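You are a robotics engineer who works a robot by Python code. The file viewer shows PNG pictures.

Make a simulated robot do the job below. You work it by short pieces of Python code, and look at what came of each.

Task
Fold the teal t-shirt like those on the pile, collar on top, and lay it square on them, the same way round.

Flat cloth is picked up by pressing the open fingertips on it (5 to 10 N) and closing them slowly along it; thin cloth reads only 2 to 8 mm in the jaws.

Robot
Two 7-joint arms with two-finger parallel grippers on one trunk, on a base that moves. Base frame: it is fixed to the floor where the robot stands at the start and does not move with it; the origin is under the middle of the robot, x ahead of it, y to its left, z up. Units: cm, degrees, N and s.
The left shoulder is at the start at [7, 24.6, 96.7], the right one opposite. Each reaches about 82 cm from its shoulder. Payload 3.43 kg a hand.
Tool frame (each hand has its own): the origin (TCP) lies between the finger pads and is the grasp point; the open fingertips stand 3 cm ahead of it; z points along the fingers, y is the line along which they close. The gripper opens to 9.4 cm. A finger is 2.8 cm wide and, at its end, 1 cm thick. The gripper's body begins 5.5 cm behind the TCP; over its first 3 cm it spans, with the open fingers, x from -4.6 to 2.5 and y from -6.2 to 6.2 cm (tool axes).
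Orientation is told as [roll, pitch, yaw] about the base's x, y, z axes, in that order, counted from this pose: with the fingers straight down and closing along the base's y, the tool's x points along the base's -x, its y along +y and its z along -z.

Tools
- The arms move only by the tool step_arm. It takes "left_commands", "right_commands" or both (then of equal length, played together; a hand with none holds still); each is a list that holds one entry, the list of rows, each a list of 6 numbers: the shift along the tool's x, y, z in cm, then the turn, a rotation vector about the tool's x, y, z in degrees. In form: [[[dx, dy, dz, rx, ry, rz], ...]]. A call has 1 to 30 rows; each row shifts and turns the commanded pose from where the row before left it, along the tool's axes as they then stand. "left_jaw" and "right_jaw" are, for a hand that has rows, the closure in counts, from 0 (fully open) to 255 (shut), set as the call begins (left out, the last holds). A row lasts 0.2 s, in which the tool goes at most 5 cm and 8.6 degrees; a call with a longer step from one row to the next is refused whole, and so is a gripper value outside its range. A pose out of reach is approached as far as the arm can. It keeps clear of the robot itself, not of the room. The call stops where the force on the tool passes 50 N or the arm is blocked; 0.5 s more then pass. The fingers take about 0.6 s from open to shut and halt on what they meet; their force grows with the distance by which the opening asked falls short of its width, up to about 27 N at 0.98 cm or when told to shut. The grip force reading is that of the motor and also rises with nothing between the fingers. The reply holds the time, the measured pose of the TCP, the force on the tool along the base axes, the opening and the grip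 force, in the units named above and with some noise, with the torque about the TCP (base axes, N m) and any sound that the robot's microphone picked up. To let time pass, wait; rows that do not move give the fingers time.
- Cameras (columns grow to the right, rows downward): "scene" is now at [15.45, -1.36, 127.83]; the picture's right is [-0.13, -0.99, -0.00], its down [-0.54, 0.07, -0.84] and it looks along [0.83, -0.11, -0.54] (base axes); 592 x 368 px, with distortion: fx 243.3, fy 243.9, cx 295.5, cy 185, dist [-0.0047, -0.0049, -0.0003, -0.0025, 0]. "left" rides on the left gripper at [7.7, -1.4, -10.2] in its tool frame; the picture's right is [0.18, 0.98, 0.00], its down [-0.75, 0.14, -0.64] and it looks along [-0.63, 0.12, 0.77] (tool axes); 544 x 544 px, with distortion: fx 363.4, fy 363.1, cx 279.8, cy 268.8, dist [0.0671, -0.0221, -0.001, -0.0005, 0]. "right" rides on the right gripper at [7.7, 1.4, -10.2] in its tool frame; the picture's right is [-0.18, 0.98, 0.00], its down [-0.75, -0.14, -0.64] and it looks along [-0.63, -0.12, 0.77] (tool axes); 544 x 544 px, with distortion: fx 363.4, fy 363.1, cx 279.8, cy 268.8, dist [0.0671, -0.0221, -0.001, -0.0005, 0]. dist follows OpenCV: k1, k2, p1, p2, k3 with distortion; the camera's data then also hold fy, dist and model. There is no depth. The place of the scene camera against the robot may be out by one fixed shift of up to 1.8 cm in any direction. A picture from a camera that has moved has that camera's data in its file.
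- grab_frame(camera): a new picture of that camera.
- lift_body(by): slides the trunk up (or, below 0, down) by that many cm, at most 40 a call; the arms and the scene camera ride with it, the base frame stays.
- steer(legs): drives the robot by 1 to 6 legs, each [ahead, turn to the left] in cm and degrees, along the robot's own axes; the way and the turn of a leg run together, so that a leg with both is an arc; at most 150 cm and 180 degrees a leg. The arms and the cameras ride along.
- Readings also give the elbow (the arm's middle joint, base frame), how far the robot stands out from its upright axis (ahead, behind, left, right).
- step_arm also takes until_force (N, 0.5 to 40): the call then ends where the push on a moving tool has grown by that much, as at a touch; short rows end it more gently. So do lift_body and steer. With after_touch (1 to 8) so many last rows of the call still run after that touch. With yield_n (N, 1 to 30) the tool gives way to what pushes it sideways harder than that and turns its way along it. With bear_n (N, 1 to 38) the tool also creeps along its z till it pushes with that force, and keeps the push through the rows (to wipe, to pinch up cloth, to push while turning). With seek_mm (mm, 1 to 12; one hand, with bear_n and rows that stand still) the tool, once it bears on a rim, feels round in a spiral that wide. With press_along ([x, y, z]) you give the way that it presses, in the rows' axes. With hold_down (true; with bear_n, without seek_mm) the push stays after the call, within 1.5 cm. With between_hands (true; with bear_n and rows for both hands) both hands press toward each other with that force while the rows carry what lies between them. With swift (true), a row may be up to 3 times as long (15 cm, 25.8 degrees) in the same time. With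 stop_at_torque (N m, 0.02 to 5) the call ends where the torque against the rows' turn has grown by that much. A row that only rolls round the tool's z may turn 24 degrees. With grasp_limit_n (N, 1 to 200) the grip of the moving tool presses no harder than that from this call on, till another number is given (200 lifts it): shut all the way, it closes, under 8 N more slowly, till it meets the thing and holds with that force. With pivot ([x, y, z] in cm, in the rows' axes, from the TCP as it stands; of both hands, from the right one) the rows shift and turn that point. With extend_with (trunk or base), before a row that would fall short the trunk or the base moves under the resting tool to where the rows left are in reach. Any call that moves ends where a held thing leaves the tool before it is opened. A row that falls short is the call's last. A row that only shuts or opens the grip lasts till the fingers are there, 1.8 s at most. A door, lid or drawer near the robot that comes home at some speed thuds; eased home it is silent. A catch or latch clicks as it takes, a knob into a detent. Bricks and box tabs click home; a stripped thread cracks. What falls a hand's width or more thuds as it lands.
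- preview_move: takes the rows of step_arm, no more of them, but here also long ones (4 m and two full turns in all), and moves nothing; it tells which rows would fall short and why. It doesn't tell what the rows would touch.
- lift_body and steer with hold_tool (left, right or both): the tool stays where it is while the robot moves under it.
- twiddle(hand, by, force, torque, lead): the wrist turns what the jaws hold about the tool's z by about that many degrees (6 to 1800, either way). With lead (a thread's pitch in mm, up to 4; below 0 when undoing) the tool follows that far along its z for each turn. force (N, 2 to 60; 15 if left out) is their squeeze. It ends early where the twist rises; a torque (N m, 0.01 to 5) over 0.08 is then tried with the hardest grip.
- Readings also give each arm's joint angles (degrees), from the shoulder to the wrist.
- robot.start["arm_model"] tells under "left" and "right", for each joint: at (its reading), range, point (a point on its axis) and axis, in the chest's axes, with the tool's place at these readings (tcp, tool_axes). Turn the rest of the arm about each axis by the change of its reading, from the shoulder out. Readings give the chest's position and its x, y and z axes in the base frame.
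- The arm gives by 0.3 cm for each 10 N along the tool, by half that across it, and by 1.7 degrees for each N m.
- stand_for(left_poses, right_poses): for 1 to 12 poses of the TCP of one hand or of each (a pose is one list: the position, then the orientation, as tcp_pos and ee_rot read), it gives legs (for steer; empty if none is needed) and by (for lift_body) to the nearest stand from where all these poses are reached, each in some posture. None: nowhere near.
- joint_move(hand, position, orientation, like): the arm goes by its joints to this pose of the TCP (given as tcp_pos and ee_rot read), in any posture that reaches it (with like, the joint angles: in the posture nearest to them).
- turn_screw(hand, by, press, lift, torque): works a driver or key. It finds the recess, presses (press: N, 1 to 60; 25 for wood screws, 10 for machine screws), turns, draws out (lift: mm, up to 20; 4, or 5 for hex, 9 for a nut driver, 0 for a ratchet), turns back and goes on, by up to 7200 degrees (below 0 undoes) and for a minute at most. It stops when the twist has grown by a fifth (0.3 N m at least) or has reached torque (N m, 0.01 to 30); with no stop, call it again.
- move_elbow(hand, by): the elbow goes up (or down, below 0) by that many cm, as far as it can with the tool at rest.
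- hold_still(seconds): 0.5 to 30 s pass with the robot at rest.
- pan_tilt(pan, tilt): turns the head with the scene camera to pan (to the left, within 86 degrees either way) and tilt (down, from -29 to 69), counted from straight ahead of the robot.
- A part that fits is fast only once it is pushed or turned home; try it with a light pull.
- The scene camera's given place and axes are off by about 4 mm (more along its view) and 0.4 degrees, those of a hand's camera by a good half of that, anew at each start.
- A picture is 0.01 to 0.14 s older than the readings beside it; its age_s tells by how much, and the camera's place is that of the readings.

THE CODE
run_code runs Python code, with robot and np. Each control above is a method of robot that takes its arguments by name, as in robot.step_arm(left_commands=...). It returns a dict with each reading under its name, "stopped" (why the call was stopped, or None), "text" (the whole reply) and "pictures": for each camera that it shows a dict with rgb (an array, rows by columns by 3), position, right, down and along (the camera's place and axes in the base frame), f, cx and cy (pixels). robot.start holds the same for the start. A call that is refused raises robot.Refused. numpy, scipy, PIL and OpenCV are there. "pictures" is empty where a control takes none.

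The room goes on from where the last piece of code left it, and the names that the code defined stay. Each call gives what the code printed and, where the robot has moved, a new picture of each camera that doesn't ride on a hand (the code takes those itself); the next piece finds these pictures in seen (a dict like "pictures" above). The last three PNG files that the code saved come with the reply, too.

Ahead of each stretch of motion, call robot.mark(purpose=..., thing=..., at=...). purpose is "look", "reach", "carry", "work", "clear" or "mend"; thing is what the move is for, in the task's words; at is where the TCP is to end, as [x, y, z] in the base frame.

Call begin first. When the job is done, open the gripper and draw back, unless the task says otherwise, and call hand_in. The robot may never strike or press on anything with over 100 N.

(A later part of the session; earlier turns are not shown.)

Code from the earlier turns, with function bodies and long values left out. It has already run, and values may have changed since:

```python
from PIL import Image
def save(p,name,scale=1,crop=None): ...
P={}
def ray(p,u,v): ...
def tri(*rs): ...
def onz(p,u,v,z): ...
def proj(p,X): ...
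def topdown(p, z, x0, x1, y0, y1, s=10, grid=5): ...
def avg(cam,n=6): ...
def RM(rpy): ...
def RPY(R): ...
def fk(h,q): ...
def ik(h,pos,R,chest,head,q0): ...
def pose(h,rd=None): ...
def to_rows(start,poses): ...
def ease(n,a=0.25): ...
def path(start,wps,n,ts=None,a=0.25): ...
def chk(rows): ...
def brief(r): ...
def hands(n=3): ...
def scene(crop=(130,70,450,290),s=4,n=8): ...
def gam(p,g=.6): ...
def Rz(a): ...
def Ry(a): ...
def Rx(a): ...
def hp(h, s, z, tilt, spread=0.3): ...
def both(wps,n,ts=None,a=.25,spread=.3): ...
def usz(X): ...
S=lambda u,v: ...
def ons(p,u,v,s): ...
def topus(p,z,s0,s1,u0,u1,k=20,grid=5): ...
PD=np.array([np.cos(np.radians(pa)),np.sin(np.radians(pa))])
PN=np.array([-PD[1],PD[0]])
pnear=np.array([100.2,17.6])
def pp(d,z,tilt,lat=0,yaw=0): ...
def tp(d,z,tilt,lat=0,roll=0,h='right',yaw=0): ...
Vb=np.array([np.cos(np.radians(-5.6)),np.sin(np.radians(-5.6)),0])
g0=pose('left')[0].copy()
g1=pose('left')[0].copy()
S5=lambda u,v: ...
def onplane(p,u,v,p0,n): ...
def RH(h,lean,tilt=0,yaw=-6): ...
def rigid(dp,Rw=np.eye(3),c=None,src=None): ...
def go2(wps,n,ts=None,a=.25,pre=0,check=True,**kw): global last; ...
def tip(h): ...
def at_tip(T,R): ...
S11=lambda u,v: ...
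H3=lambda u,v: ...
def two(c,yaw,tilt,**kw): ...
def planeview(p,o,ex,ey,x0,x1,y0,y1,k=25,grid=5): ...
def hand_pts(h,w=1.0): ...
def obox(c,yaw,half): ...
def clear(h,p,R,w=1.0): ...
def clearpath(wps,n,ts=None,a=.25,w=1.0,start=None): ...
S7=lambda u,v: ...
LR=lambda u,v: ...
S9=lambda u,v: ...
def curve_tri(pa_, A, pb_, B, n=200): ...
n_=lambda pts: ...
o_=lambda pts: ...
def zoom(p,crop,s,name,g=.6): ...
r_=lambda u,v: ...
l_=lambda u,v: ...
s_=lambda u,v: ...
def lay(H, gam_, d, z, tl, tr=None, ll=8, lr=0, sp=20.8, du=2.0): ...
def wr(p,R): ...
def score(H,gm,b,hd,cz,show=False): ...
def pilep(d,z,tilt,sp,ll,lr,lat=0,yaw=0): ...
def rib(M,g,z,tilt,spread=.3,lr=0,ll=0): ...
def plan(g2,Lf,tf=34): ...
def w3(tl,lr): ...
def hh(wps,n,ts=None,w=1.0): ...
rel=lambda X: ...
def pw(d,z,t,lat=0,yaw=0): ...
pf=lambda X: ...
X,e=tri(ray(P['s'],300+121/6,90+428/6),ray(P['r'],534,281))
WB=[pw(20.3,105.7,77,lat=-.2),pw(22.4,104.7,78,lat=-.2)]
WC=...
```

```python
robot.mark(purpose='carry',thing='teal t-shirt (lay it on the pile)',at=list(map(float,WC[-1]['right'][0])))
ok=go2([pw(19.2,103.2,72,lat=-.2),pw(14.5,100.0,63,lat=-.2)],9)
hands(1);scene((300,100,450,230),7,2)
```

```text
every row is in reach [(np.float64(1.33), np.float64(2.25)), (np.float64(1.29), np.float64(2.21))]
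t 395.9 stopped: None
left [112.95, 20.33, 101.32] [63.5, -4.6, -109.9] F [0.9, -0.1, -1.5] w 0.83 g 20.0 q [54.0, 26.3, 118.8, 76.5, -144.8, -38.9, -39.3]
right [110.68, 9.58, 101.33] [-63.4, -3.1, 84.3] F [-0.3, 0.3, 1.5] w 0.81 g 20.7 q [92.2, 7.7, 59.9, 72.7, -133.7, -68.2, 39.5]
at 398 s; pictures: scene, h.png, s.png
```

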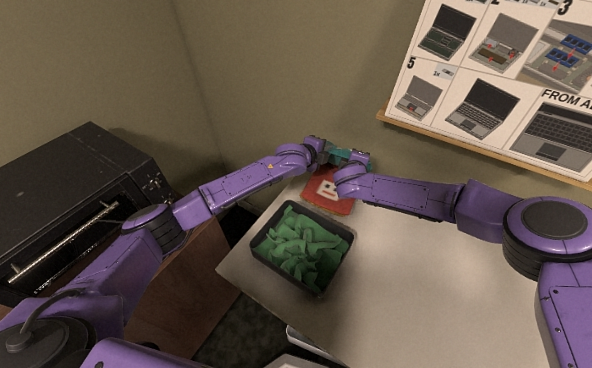

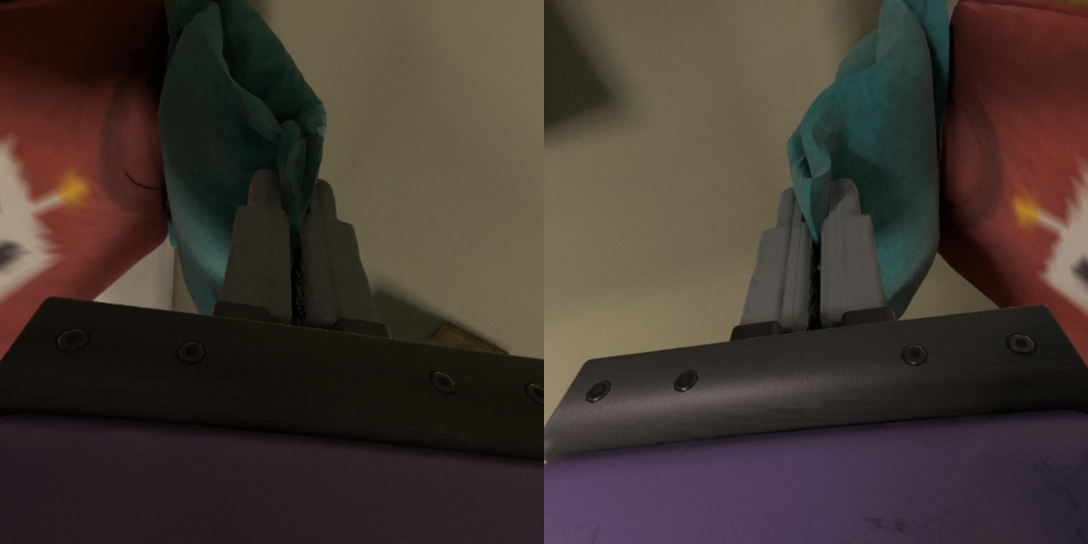

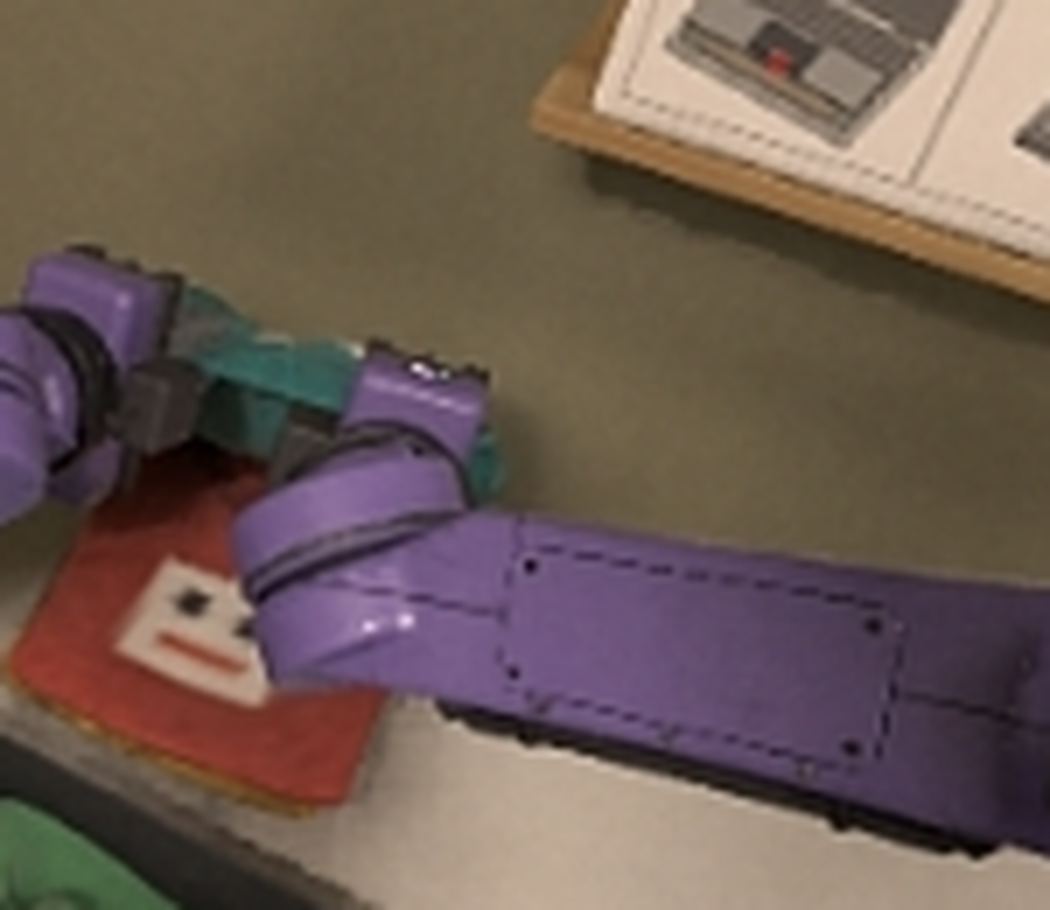

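```python
WC=[pw(9.9,95.5,52,lat=-.2),pw(6.5,92.5,45,lat=-.2),pw(5.0,91.4,42,lat=-.2)]
clearpath(WC,12)
ok=go2(WC,12)
hands(2);scene((290,110,440,240),7,4)
Image.fromarray(topdown(gam(P['s'],.7),90,92,130,-2,32,s=24)).save('t.png')
```

```text
left {'shelf': np.float64(12.7), 'poster': np.float64(15.0), 'wall': np.float64(10.2), 'tray': np.float64(2.0), 'pile': np.float64(1.5), 'table': np.float64(5.0)}
right {'shelf': np.float64(7.5), 'poster': np.float64(9.3), 'wall': np.float64(9.1), 'tray': np.float64(2.2), 'pile': np.float64(1.6), 'table': np.float64(5.1)}
every row is in reach [(np.float64(1.39), np.float64(2.37)), (np.float64(1.4), np.float64(2.38))]
t 400.6 stopped: None
left [104.26, 22.23, 93.68] [42.4, -6.3, -108.0] F [1.1, 0.0, -1.3] w 0.82 g 20.1 q [51.1, 34.4, 113.6, 88.3, -125.5, -58.0, -35.3]
right [101.96, 11.53, 93.6] [-42.2, -5.5, 82.8] F [0.8, -0.4, 1.3] w 0.8 g 20.2 q [88.3, 10.3, 62.7, 81.6, -117.4, -69.2, 35.1]
at 407 s; pictures: scene, h.png, s.png, t.png
```

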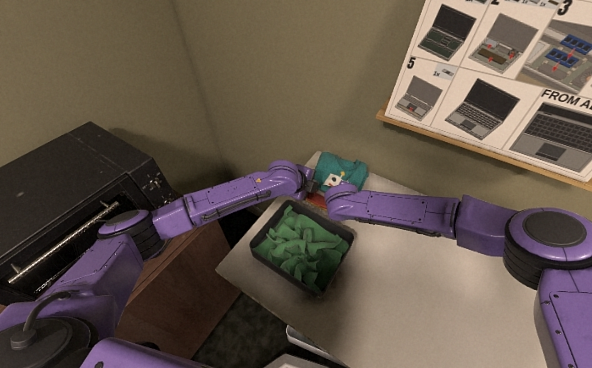

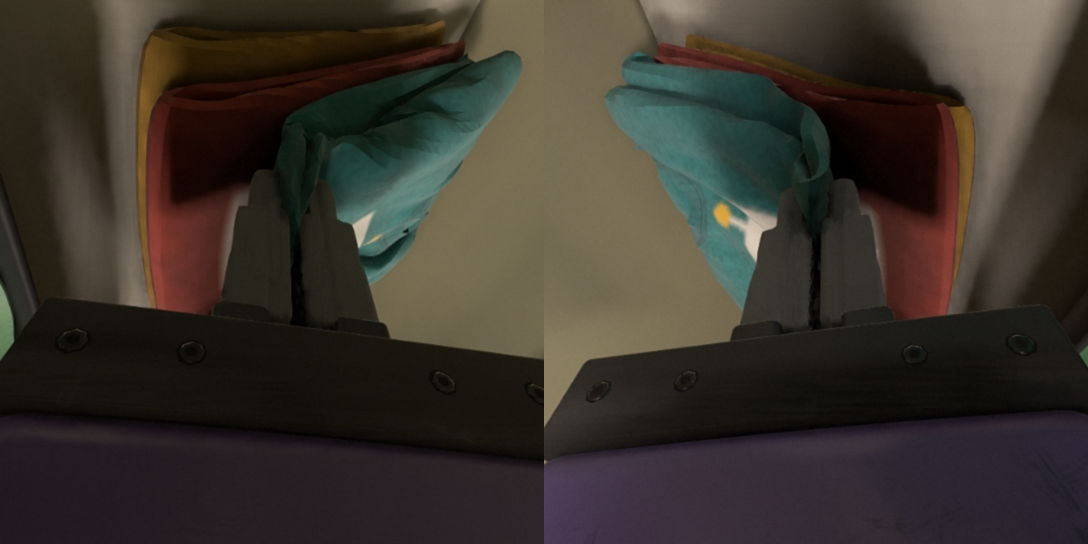

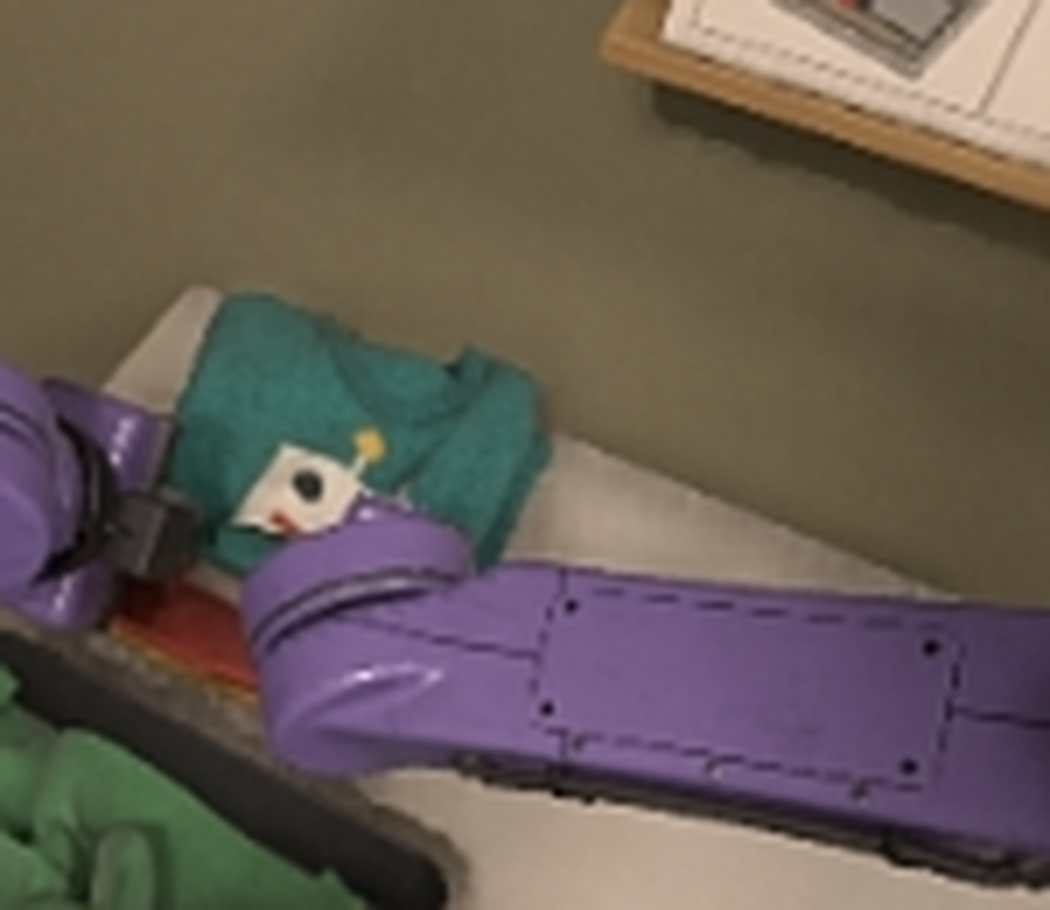

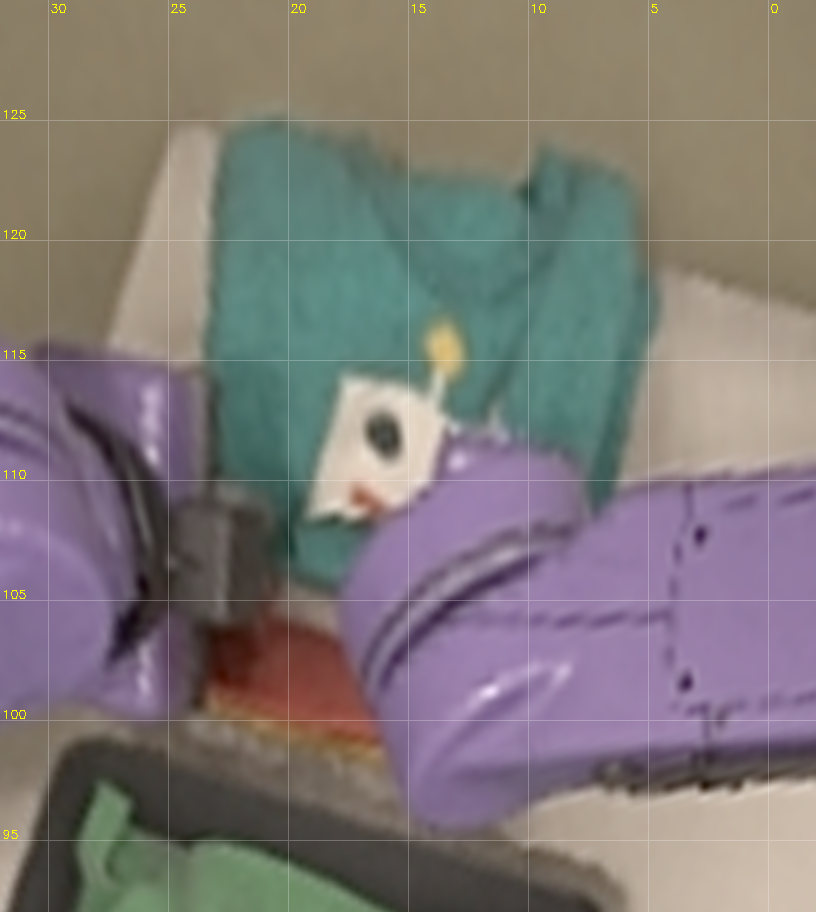

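```python
zoom(P['l'],(120,0,544,320),2.6,'l.png',.55);zoom(P['r'],(40,0,464,320),2.6,'h.png',.55)
s_=lambda u,v:ray(P['s'],290+u/7,110+v/7)
X,e=tri(s_(370,443),ray(P['r'],722-544,215));print('antenna',pf(X),e)
X,e=tri(s_(370,443),ray(P['l'],374,239));print('antenna',pf(X),e)
X,e=tri(s_(232,298),ray(P['l'],512,55));print('far left top',pf(X),e)
X,e=tri(s_(533,380),ray(P['r'],608-544,95));print('far right top',pf(X),e)
X,e=tri(s_(550,445),ray(P['r'],626-544,62));print('far right hem',pf(X),e)
for nm,p,uv,z in [('red far left',P['l'],(464,44),87.8),('red far right',P['r'],(660-544,45),87.8),('red near left',P['l'],(160,100),88.2),('red near right',P['r'],(952-544,106),88.2),('yel near left',P['l'],(148,35),86.3),('yel near right',P['r'],(970-544,108),86.3),('yel far left',P['l'],(443,22),86),('yel far right',P['r'],(688-544,36),86),('teal hem left',P['l'],(468,57),89)]:
    print(nm,pf(onz(p,*uv,z)))
```

```text
antenna [14.1 -1.4 91.6] [np.float64(0.05457122724686372), np.float64(0.054571227246842054)]
antenna [14.4 -1.3 91.7] [np.float64(0.21751169786167035), np.float64(0.2175116978616617)]
far left top [21.3  9.  91.1] [np.float64(0.05644705124793177), np.float64(0.05644705124793501)]
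far right top [22.7 -7.2 91.1] [np.float64(0.039219287591564476), np.float64(0.039219287591566884)]
far right hem [19.4 -9.2 90.3] [np.float64(0.12266106552304637), np.float64(0.12266106552304594)]
red far left [22.6  8.4 87.8]
red far right [19.8 -9.  87.8]
red near left [ 1.7  8.4 88.2]
red near right [ 1.2 -8.4 88.2]
yel near left [ 2.4  9.5 86.3]
yel near right [ 1.4 -7.4 86.3]
yel far left [22.3  9.  86. ]
yel far right [19.5 -8.9 86. ]
teal hem left [21.2  8.2 89. ]
at 407 s; pictures: l.png, h.png
```

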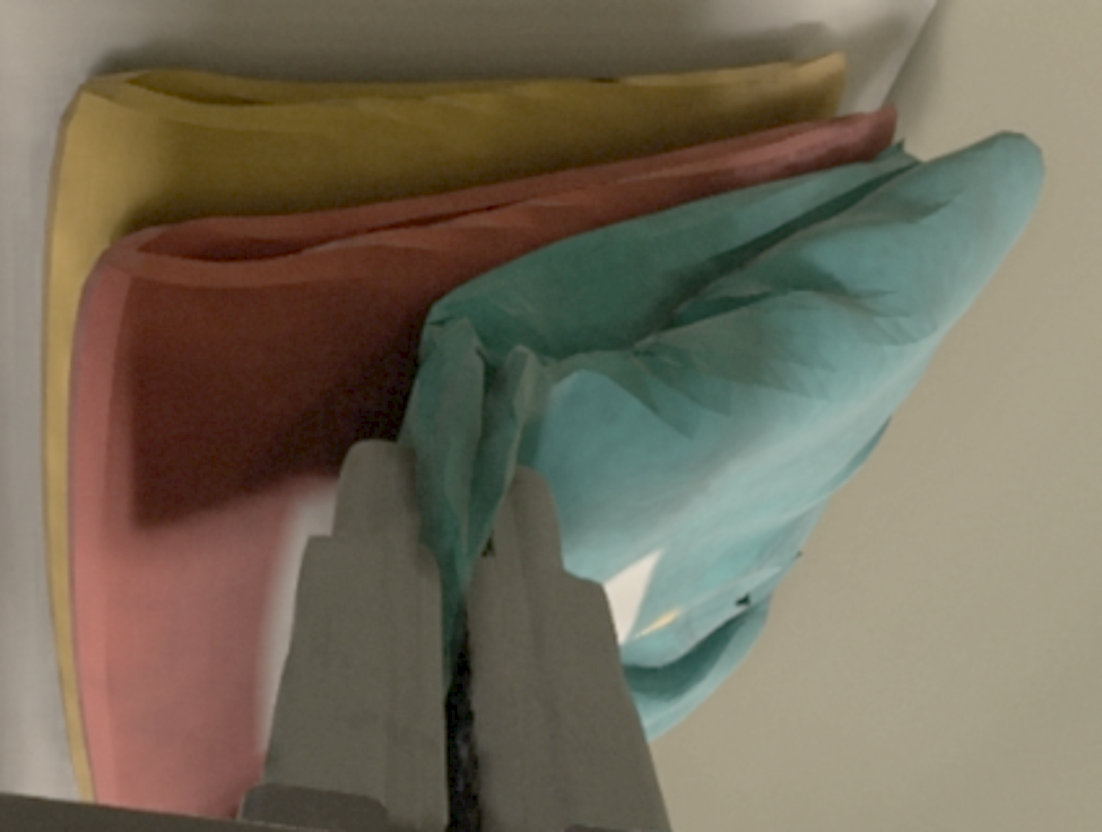

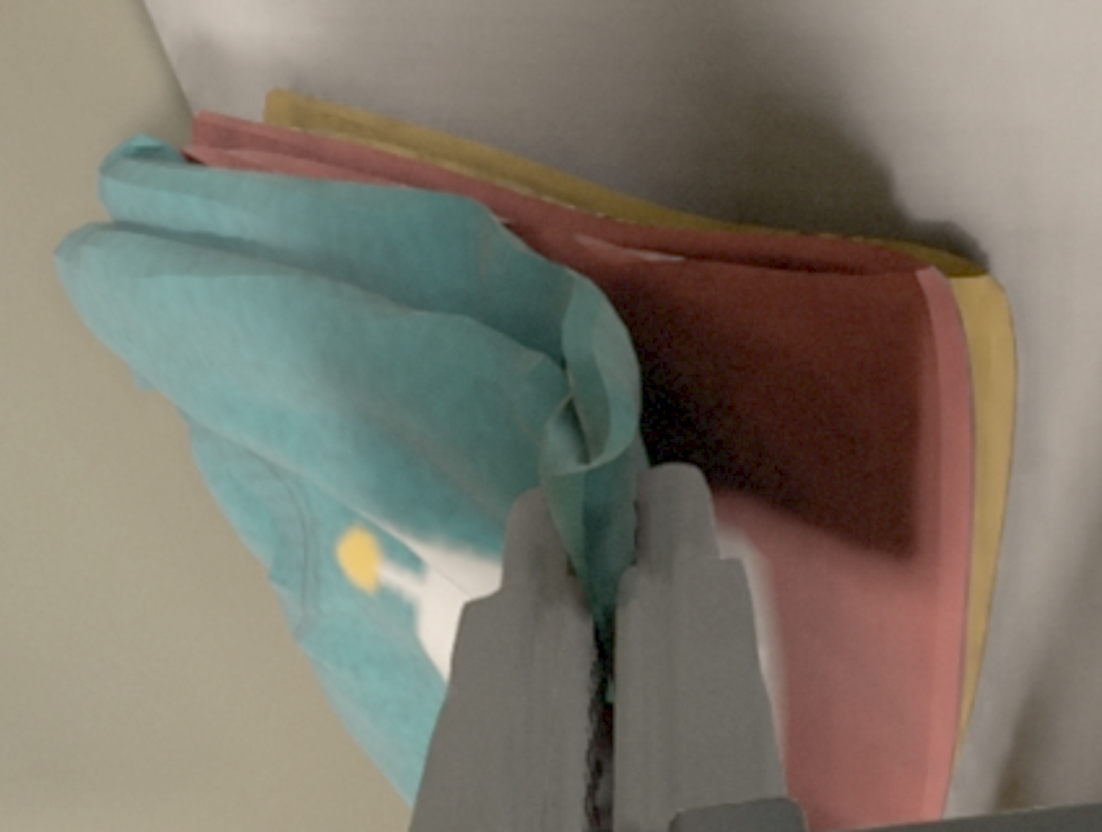

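```python
w=pilep(3.7,91.0,40,10.8,9,7,lat=0.0,yaw=-5)
clearpath([w],4,w=3)
ok=go2([w],4)
hands(2);scene((290,110,440,240),7,4)
Image.fromarray(topdown(gam(P['s'],.7),91,92,130,-2,32,s=24)).save('t.png')
```

```text
left {'shelf': np.float64(19.8), 'poster': np.float64(22.1), 'wall': np.float64(18.6), 'tray': np.float64(1.9), 'pile': np.float64(0.5), 'table': np.float64(4.0)}
right {'shelf': np.float64(17.1), 'poster': np.float64(18.8), 'wall': np.float64(17.7), 'tray': np.float64(2.0), 'pile': np.float64(0.6), 'table': np.float64(4.1)}
every row is in reach [(np.float64(0.34), np.float64(1.82)), (np.float64(0.57), np.float64(1.82))]
t 408.5 stopped: None
left [103.69, 22.99, 93.3] [40.0, -7.0, -112.8] F [0.7, -1.6, -1.0] w 0.82 g 20.3 q [51.7, 36.2, 113.8, 87.8, -117.0, -57.0, -45.0]
right [100.25, 11.92, 93.31] [-40.3, -5.1, 77.5] F [1.2, 1.5, 1.1] w 0.8 g 20.7 q [88.5, 8.5, 63.1, 82.4, -112.4, -75.3, 41.1]
at 413 s; pictures: scene, h.png, s.png, t.png
```

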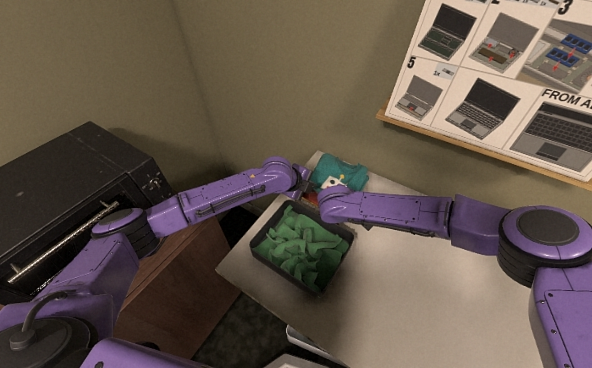

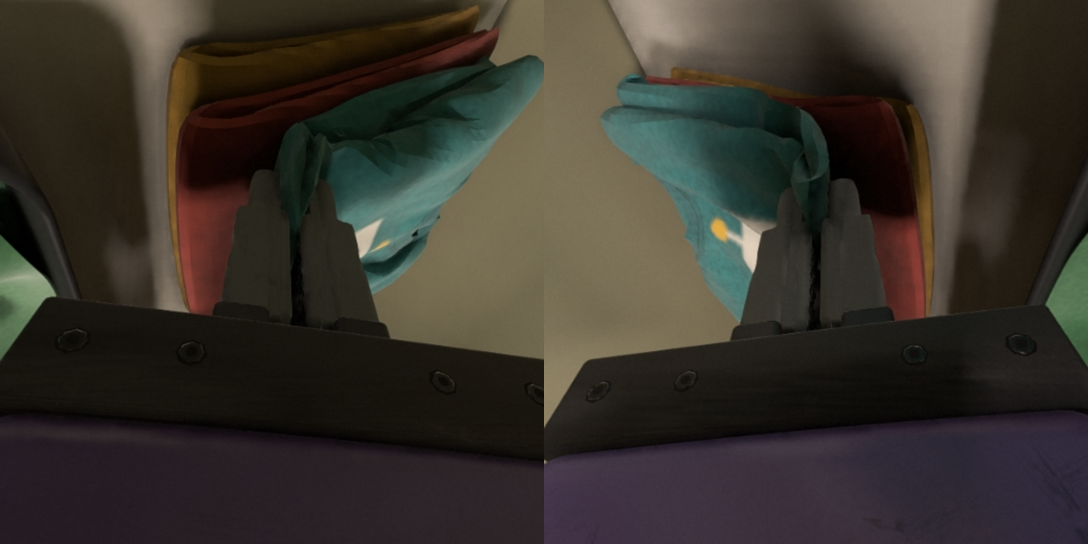

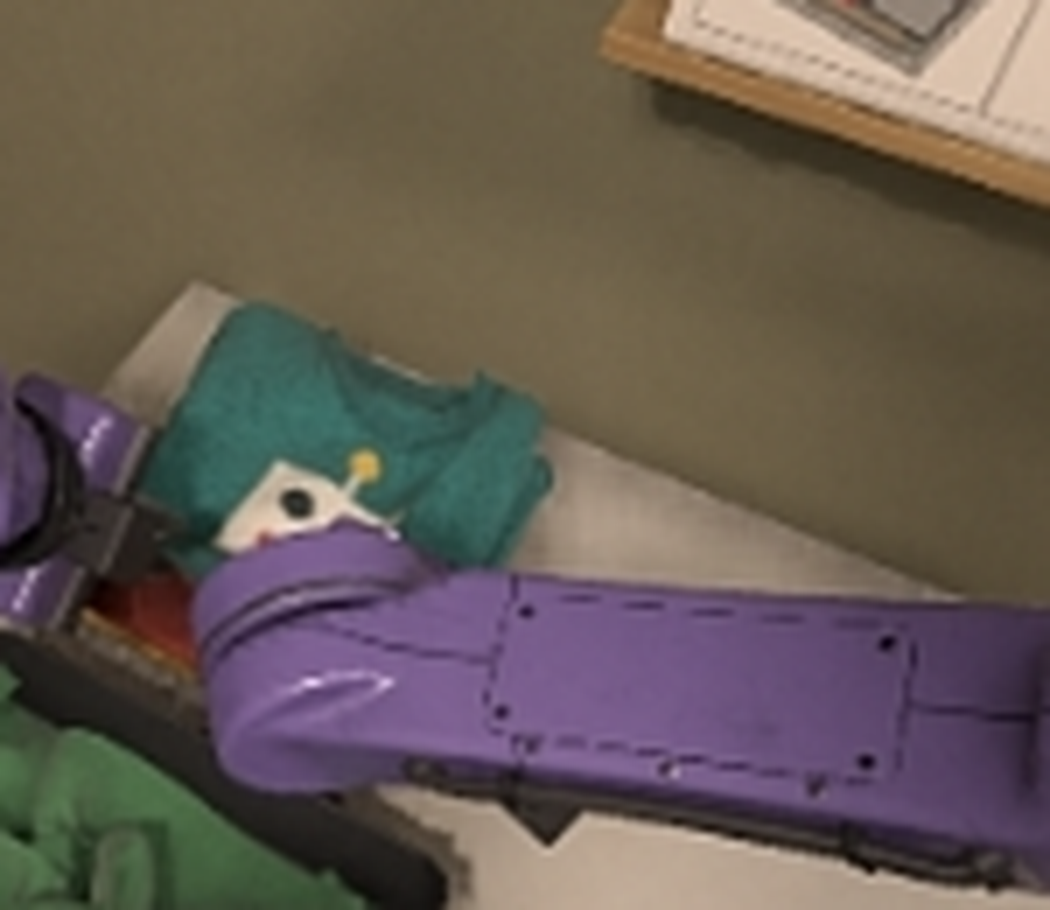

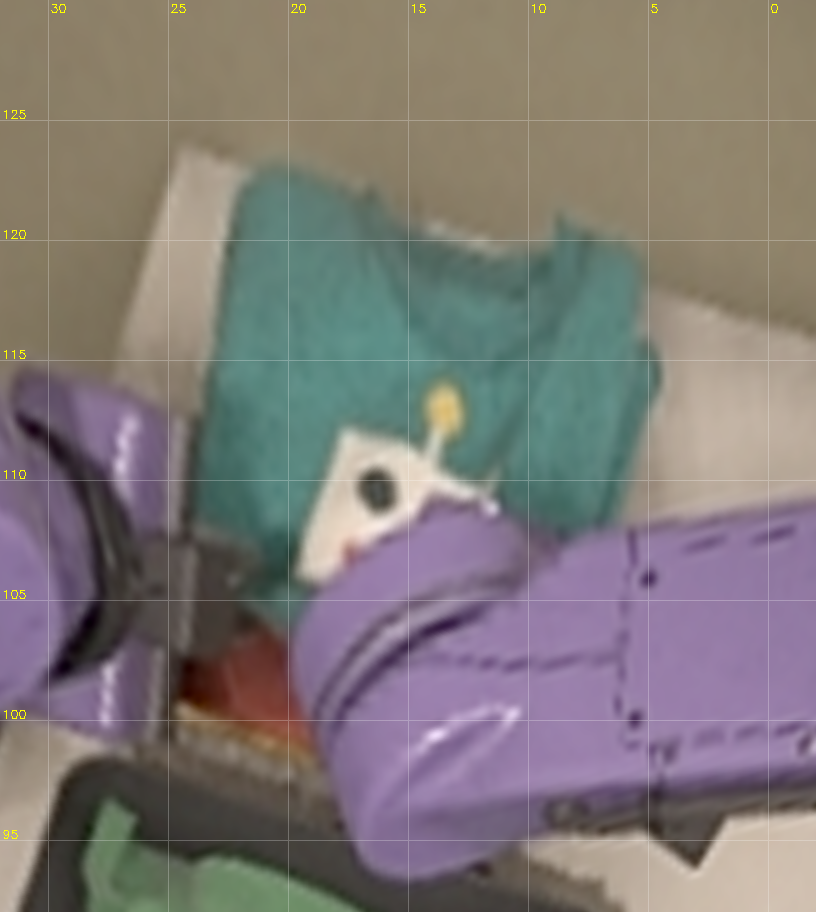

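```python
pl,Rl_=pose('left');pr,Rr_=pose('right')
out=-np.r_[PD,0]*np.cos(np.radians(29))+np.array([0,0,np.sin(np.radians(29))])
wps=[{'left':(pl+6.5*out,Rl_),'right':(pr+6.5*out,Rr_)},
     {'left':at_tip((90,33,103),RH('left',12,30,-17)),'right':at_tip((87,2,102),RH('right',12,30,-17))}]
clearpath(wps,16,[.5,1],w=3.2)
robot.mark(purpose='clear',thing='teal t-shirt',at=list(map(float,wps[-1]['right'][0])))
ok=go2(wps,16,[.5,1],pre=4,left_jaw=168,right_jaw=168)
hands(4);scene((290,120,420,240),8,16)
Image.fromarray(topdown(gam(P['s'],.7),90.5,92,130,-2,32,s=24)).save('t.png')
```

```text
left {'shelf': np.float64(20.6), 'poster': np.float64(22.8), 'wall': np.float64(19.2), 'tray': np.float64(1.4), 'pile': np.float64(0.5), 'table': np.float64(4.0)}
right {'shelf': np.float64(18.4), 'poster': np.float64(20.1), 'wall': np.float64(19.3), 'tray': np.float64(1.4), 'pile': np.float64(0.5), 'table': np.float64(4.0)}
every row is in reach [(np.float64(3.04), np.float64(1.68)), (np.float64(3.18), np.float64(1.9))]
t 418.1 stopped: None
left [88.74, 34.12, 105.47] [30.8, -10.1, -113.0] F [0.7, 0.4, -1.6] w 3.22 g 0.0 q [53.7, 74.8, 122.1, 126.1, -84.6, -71.6, -41.1]
right [85.47, 1.82, 104.54] [-30.4, -10.5, 79.0] F [0.2, 0.2, 1.0] w 3.2 g 0.0 q [105.7, 43.9, 66.8, 132.0, -98.9, -83.9, 44.8]
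at 418 s; pictures: scene, h.png, s.png, t.png
```

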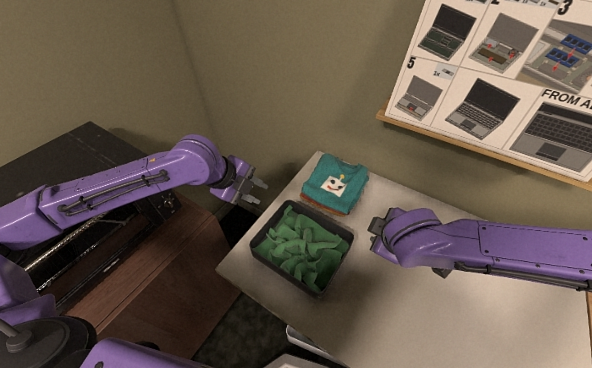

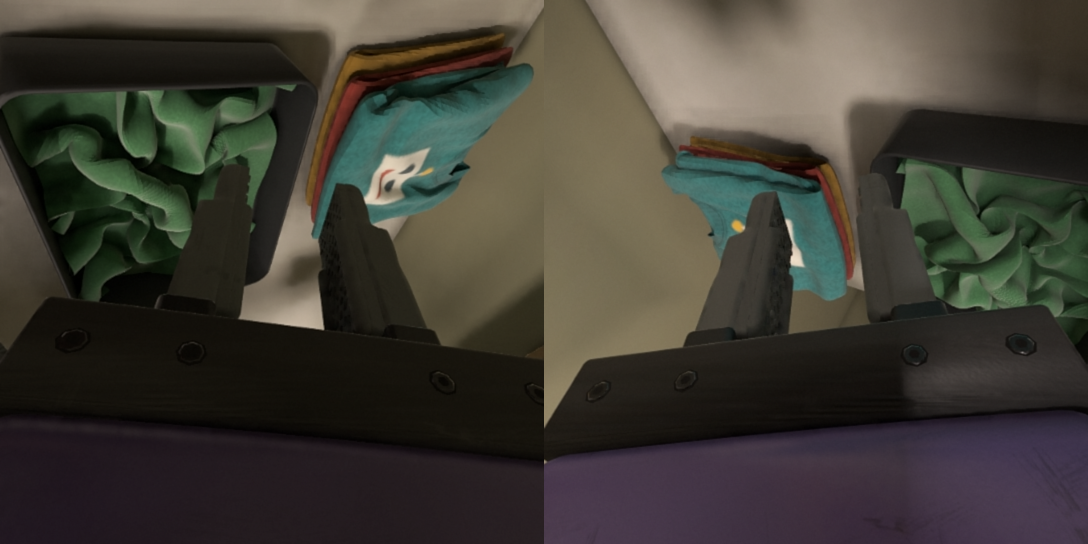

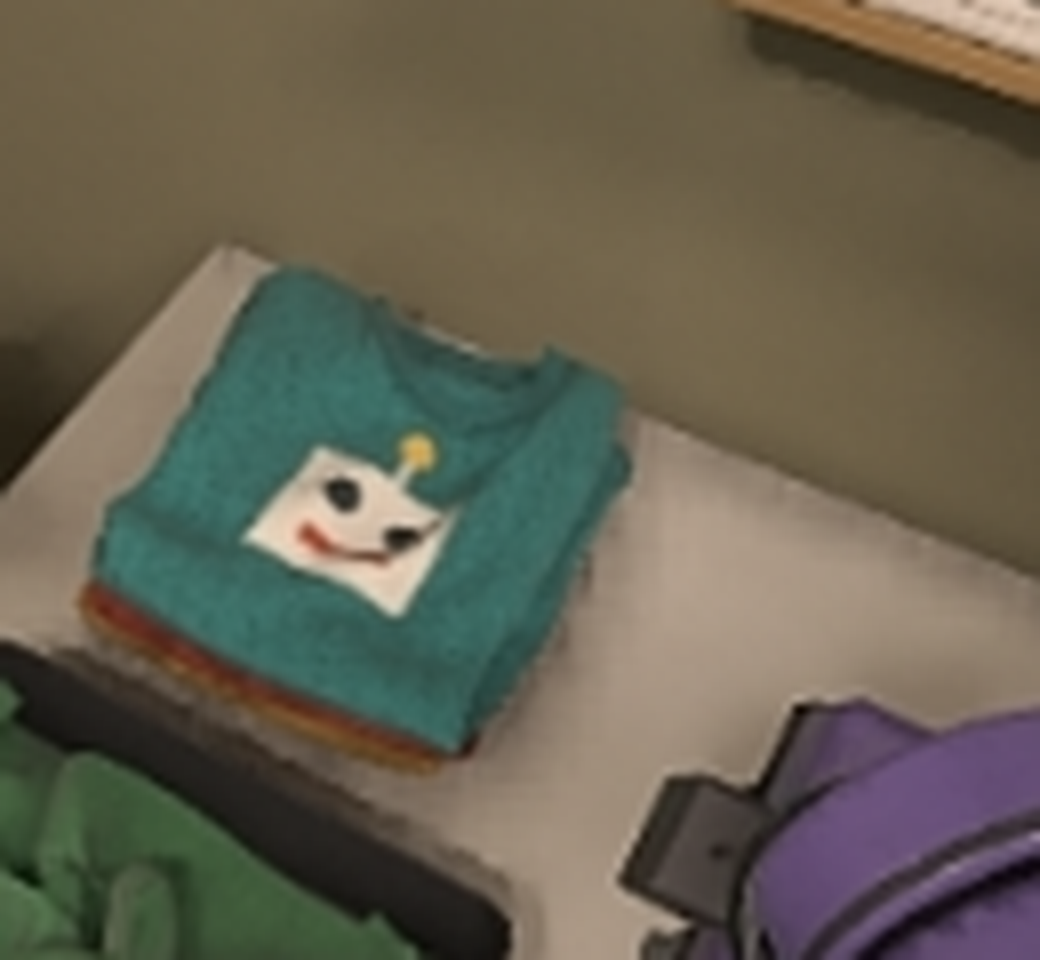

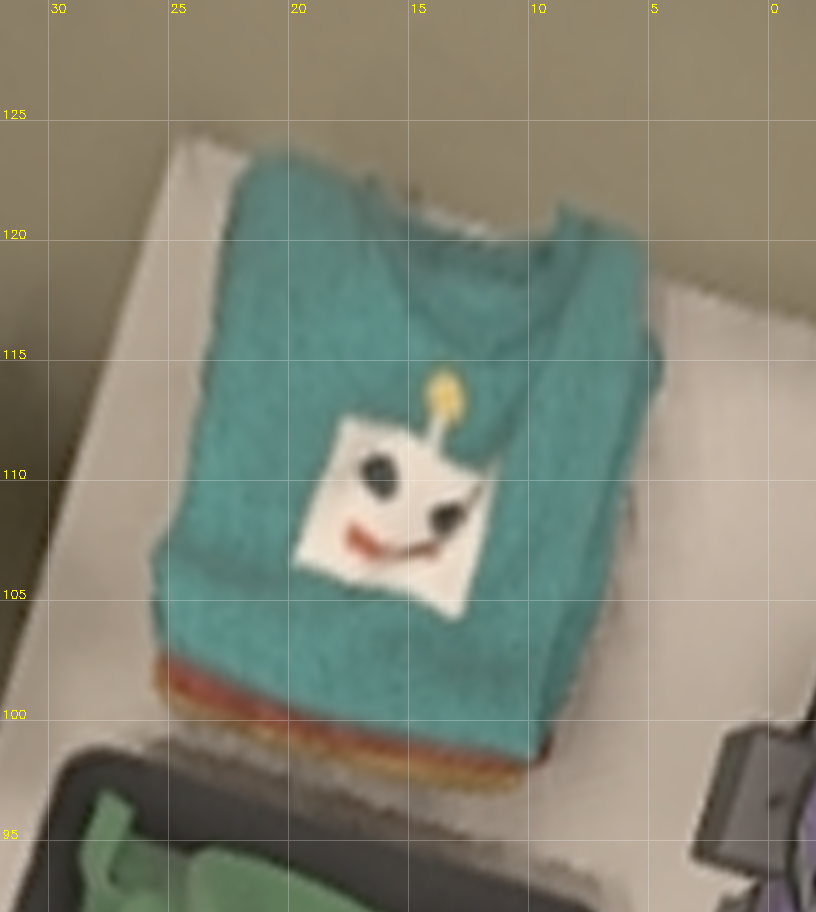

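```python
P['l']=avg('left',8);P['r']=avg('right',8)
zoom(P['l'],(290,20,544,260),4.5,'l.png',.6);zoom(P['r'],(100,110,330,320),5,'h.png',.6)
s_=lambda u,v:ray(P['s'],290+u/8,120+v/8)
for nm,a,b in [('antenna',(417,452),(428,171)),('print TL',(317,447),(430,148)),('print BL',(243,538),(385,155)),('print BR',(400,616),(367,203))]:
    X,e=tri(s_(*a),ray(P['l'],*b));print(nm,pf(X),np.round(e,2))
```

```text
antenna [13.1 -1.6 91.5] [0.24 0.24]
print TL [11.   2.2 91.8] [0.15 0.15]
print BL [ 4.9  3.  91.8] [0.13 0.13]
print BR [ 5.2 -3.9 91.1] [0.63 0.63]
at 418 s; pictures: l.png, h.png
```

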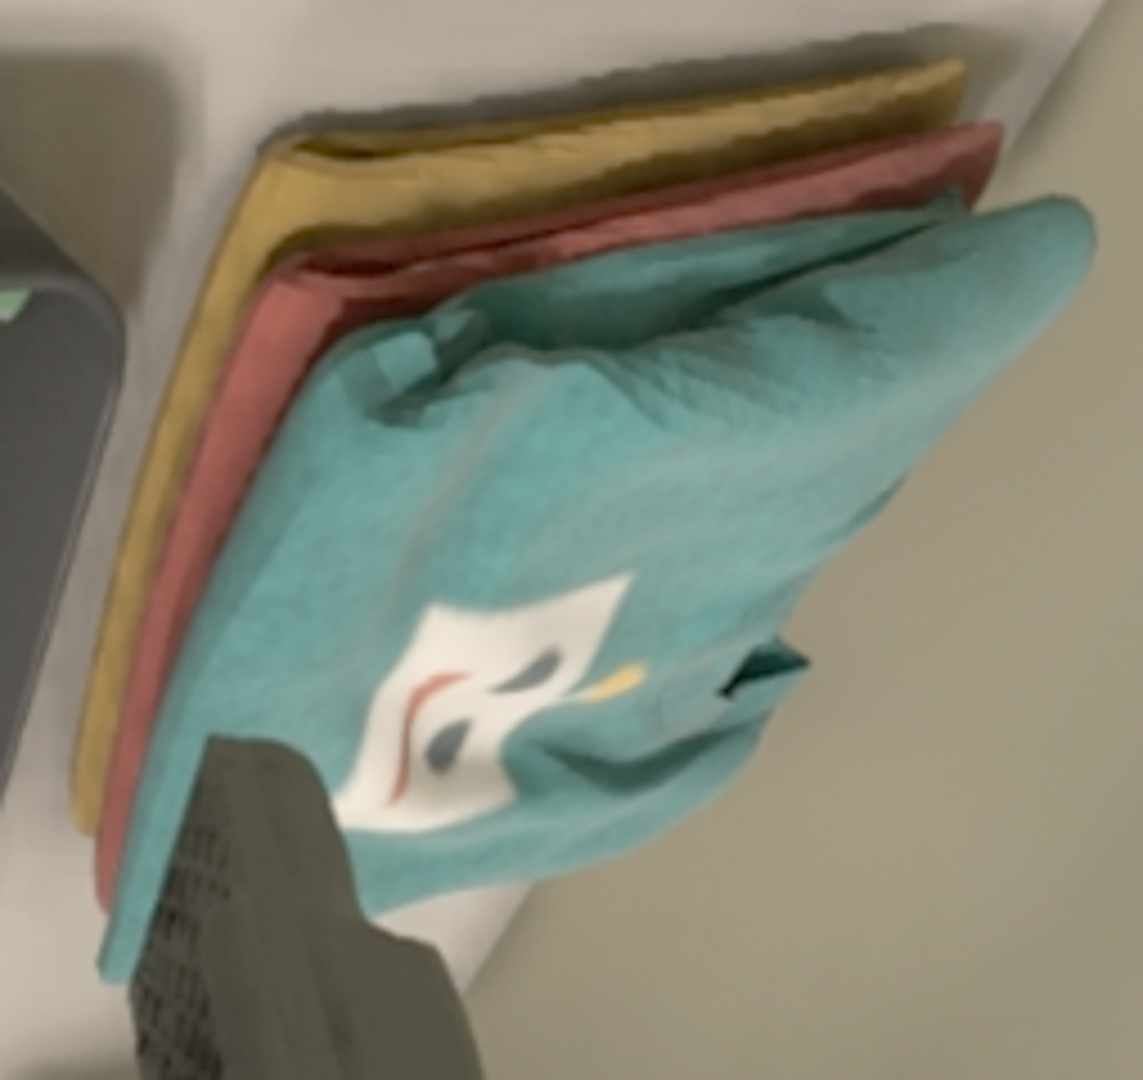

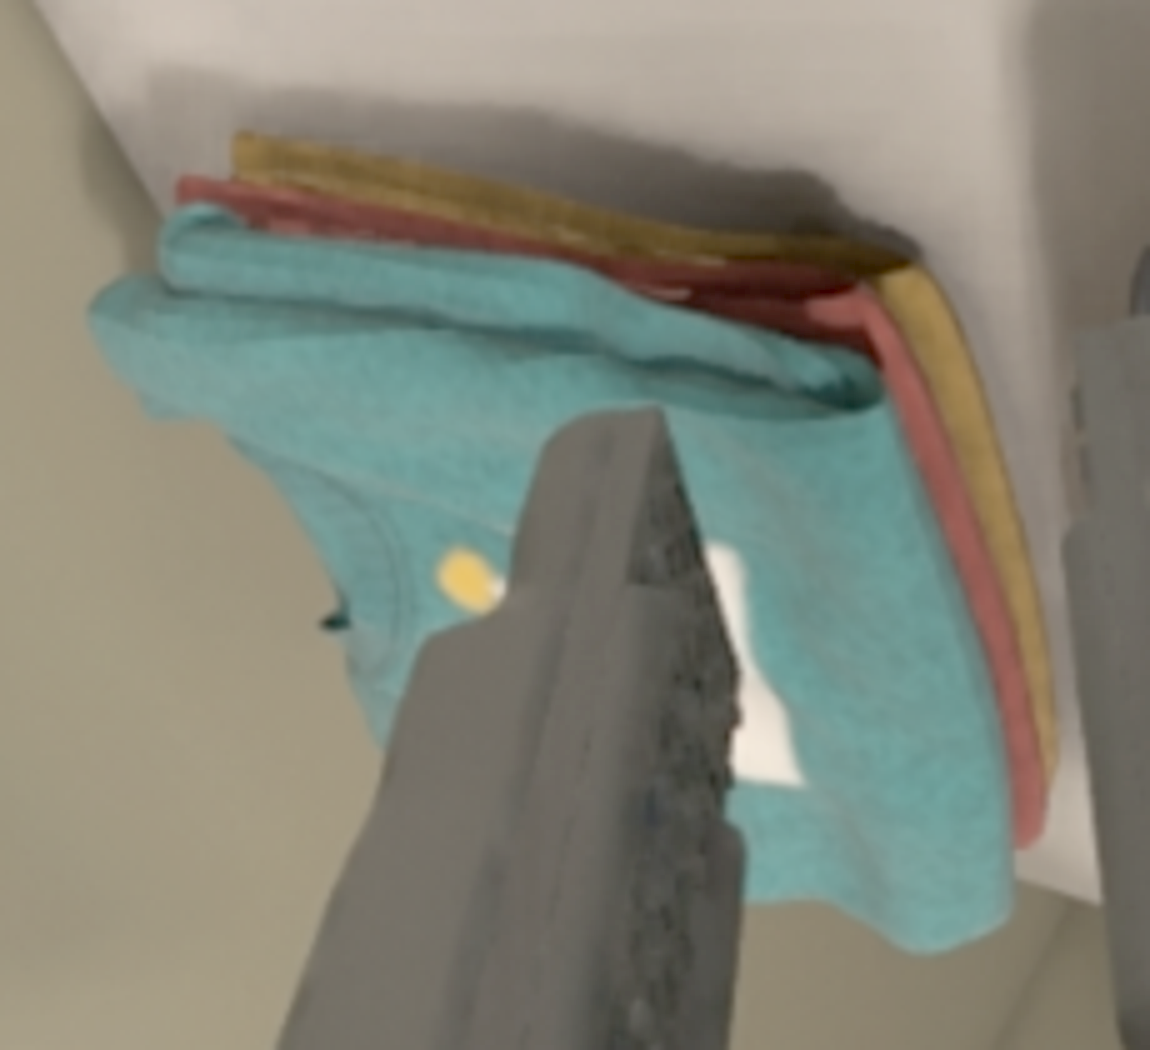

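```python
print(g0,g1,Vb)
robot.mark(purpose='reach',thing='floor bin (put it back where it stood)',at=list(map(float,g1)))
last=robot.steer(legs=[[-35,10]]);brief(last);print(last['text'][-330:])
last=robot.pan_tilt(pan=-18,tilt=50)
scene(None,2,6)
```

```text
[40.43  1.74 16.98] [70.45 -1.1  16.93] [ 1.  -0.1  0. ]
t 420.6 stopped: None
left [49.74, 38.86, 105.32] [30.7, -10.1, -102.9] F [0.4, 1.4, -0.7] w 3.22 g 0.1 q [53.7, 74.7, 122.1, 126.1, -84.6, -71.6, -41.1]
right [52.18, 6.46, 104.42] [-30.3, -10.4, 89.0] F [0.8, -0.3, 1.2] w 3.2 g 0.0 q [105.8, 44.0, 66.8, 131.9, -98.9, -83.9, 44.8]
31.9, -98.9, -83.9, 44.8]
right_elbow: [42.8, -28.59, 130.1]
trunk travel left (down, up): [-83.1, 0.9]
robot x, y, heading: [6.19, 8.14, 10.8]
stands out: [52.0, 27.0, 59.0, 50.0]
chest position: [6.5, 8.16, 125.08]
chest axes: [[0.9831, 0.183, -0.0025], [-0.183, 0.9831, 0.0], [0.0024, 0.0004, 1.0]]
head pan, tilt: [15.0, 50.0]
at 422 s; pictures: scene, s.png
```

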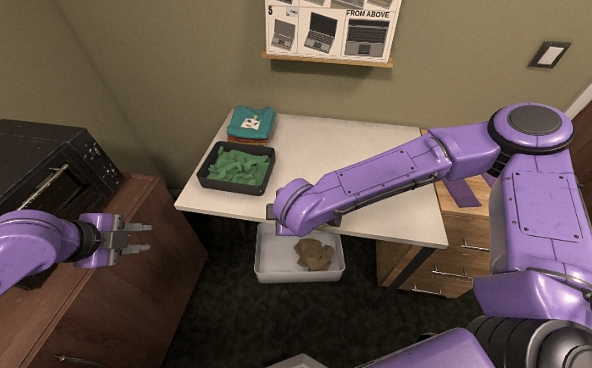

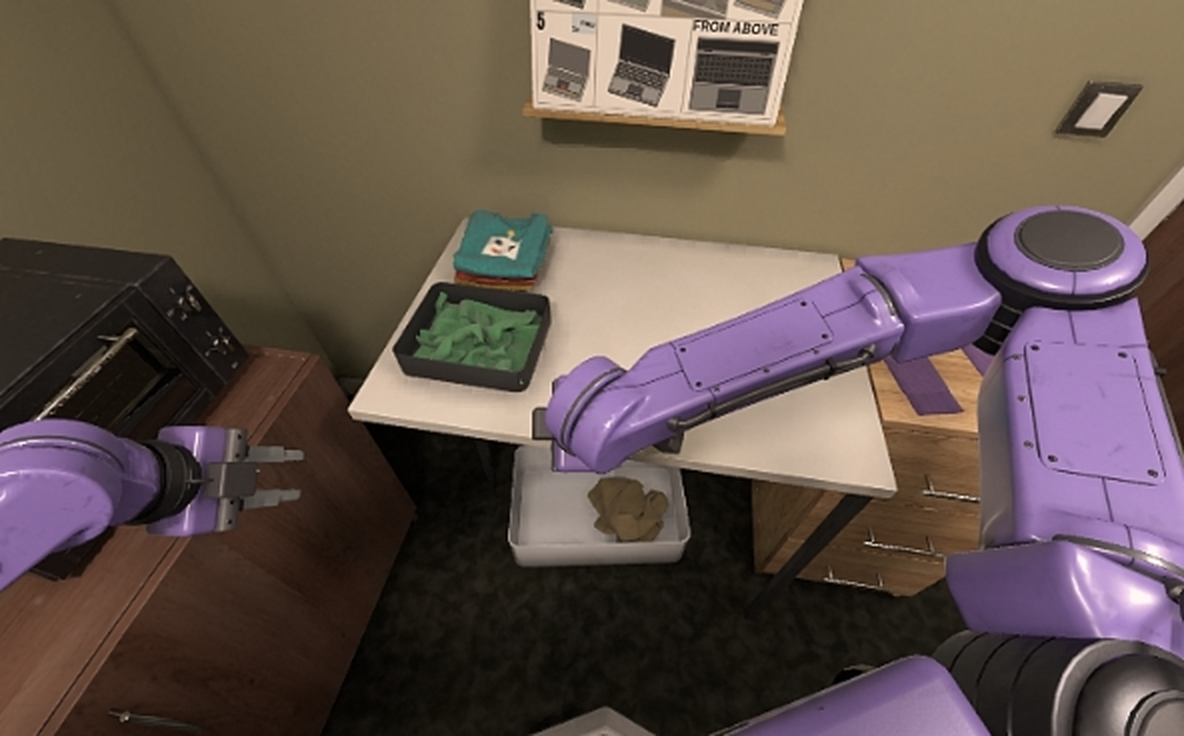

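```python
print(last['left_elbow'],last['right_elbow'])
Rb_=RH('right',0,0,-5.8)
w={'left':at_tip((47,30,90),RH('left',5,15,-10)),'right':at_tip((45,-3,86),Rb_)}
ok=go2([w],12,left_jaw=0,right_jaw=140)
edge=lambda p:0.956*(60-p[0])+0.292*p[1]
cab=lambda p:78.7-0.295*p[0]-0.955*p[1]
for h in ['left','right']:
    e=np.array(last[h+'_elbow']);p,R=pose(h);X=p+hand_pts(h,9.4)[:,:3]@R.T
    print(h,e,'elbow to table edge',round(edge(e),1),'to cabinet',round(cab(e),1),'hand',round(min(edge(x)-r for x,r in zip(X,hand_pts(h,9.4)[:,3])),1),round(min(cab(x) for x in X),1))
print(last['stands out'])
```

```text
[12.5, 62.1, 120.4] [42.7, -28.6, 130.1]
every row is in reach [(np.float64(1.72), np.float64(1.83)), (np.float64(2.16), np.float64(3.56))]
t 424.8 stopped: None
left [46.29, 30.4, 92.86] [15.3, -4.9, -101.4] F [0.6, 0.5, 0.0] w 9.4 g 0.1 q [50.7, 54.8, 107.0, 121.3, -98.3, -87.1, -21.0]
right [45.07, -3.07, 89.01] [0.2, 0.0, 84.2] F [0.5, -0.4, 0.7] w 4.2 g 0.1 q [91.8, 52.3, 55.9, 124.6, -88.2, -74.1, 23.6]
left [ 19.6  58.  113.8] elbow to table edge 55.6 to cabinet 17.5 hand 15.4 27.4
right [ 40.9 -32.3 124.1] elbow to table edge 8.8 to cabinet 97.5 hand 6.3 63.3
[50.0, 27.0, 54.0, 54.0]
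at 425 s; pictures: scene
```

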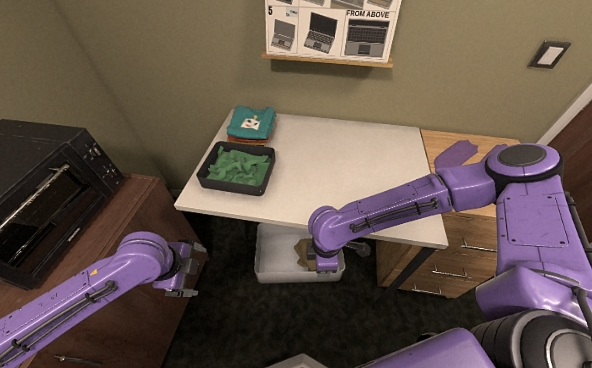

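```python
last=robot.move_elbow(hand='right',by=-14);e=np.array(last['right_elbow']);print(e,edge(e));brief(last)
if edge(e)>12.5:
    last=robot.lift_body(by=-40);print(last['stopped'],last['chest position'])
    last=robot.lift_body(by=-24);brief(last);print(last['chest position'],last['right_elbow'])
    scene(None,2,6)
```

```text
[ 33.2 -34.4 110.2] 15.575999999999997
t 426.6 stopped: None
left [46.3, 30.39, 92.85] [15.3, -4.9, -101.4] F [0.5, 0.8, -0.7] w 9.4 g 0.1 q [50.7, 54.7, 107.1, 121.3, -98.2, -87.2, -21.0]
right [45.04, -3.04, 89.04] [0.2, -0.1, 84.2] F [0.4, -0.4, -0.1] w 4.2 g 0.1 q [34.1, 54.6, 117.0, 124.7, -91.2, -108.5, 23.9]
None [6.22, 8.11, 85.06]
t 435.2 stopped: None
left [46.32, 30.36, 28.93] [15.3, -4.9, -101.4] F [0.3, 0.5, -0.2] w 9.4 g 0.0 q [50.1, 54.6, 107.9, 121.4, -98.1, -87.7, -21.0]
right [45.05, -3.01, 25.12] [0.2, -0.1, 84.2] F [0.5, -0.1, 0.2] w 4.2 g 0.2 q [33.3, 54.3, 118.1, 124.9, -91.2, -109.3, 24.0]
[6.21, 8.11, 61.06] [32.99, -34.3, 45.9]
at 435 s; pictures: scene, s.png
```

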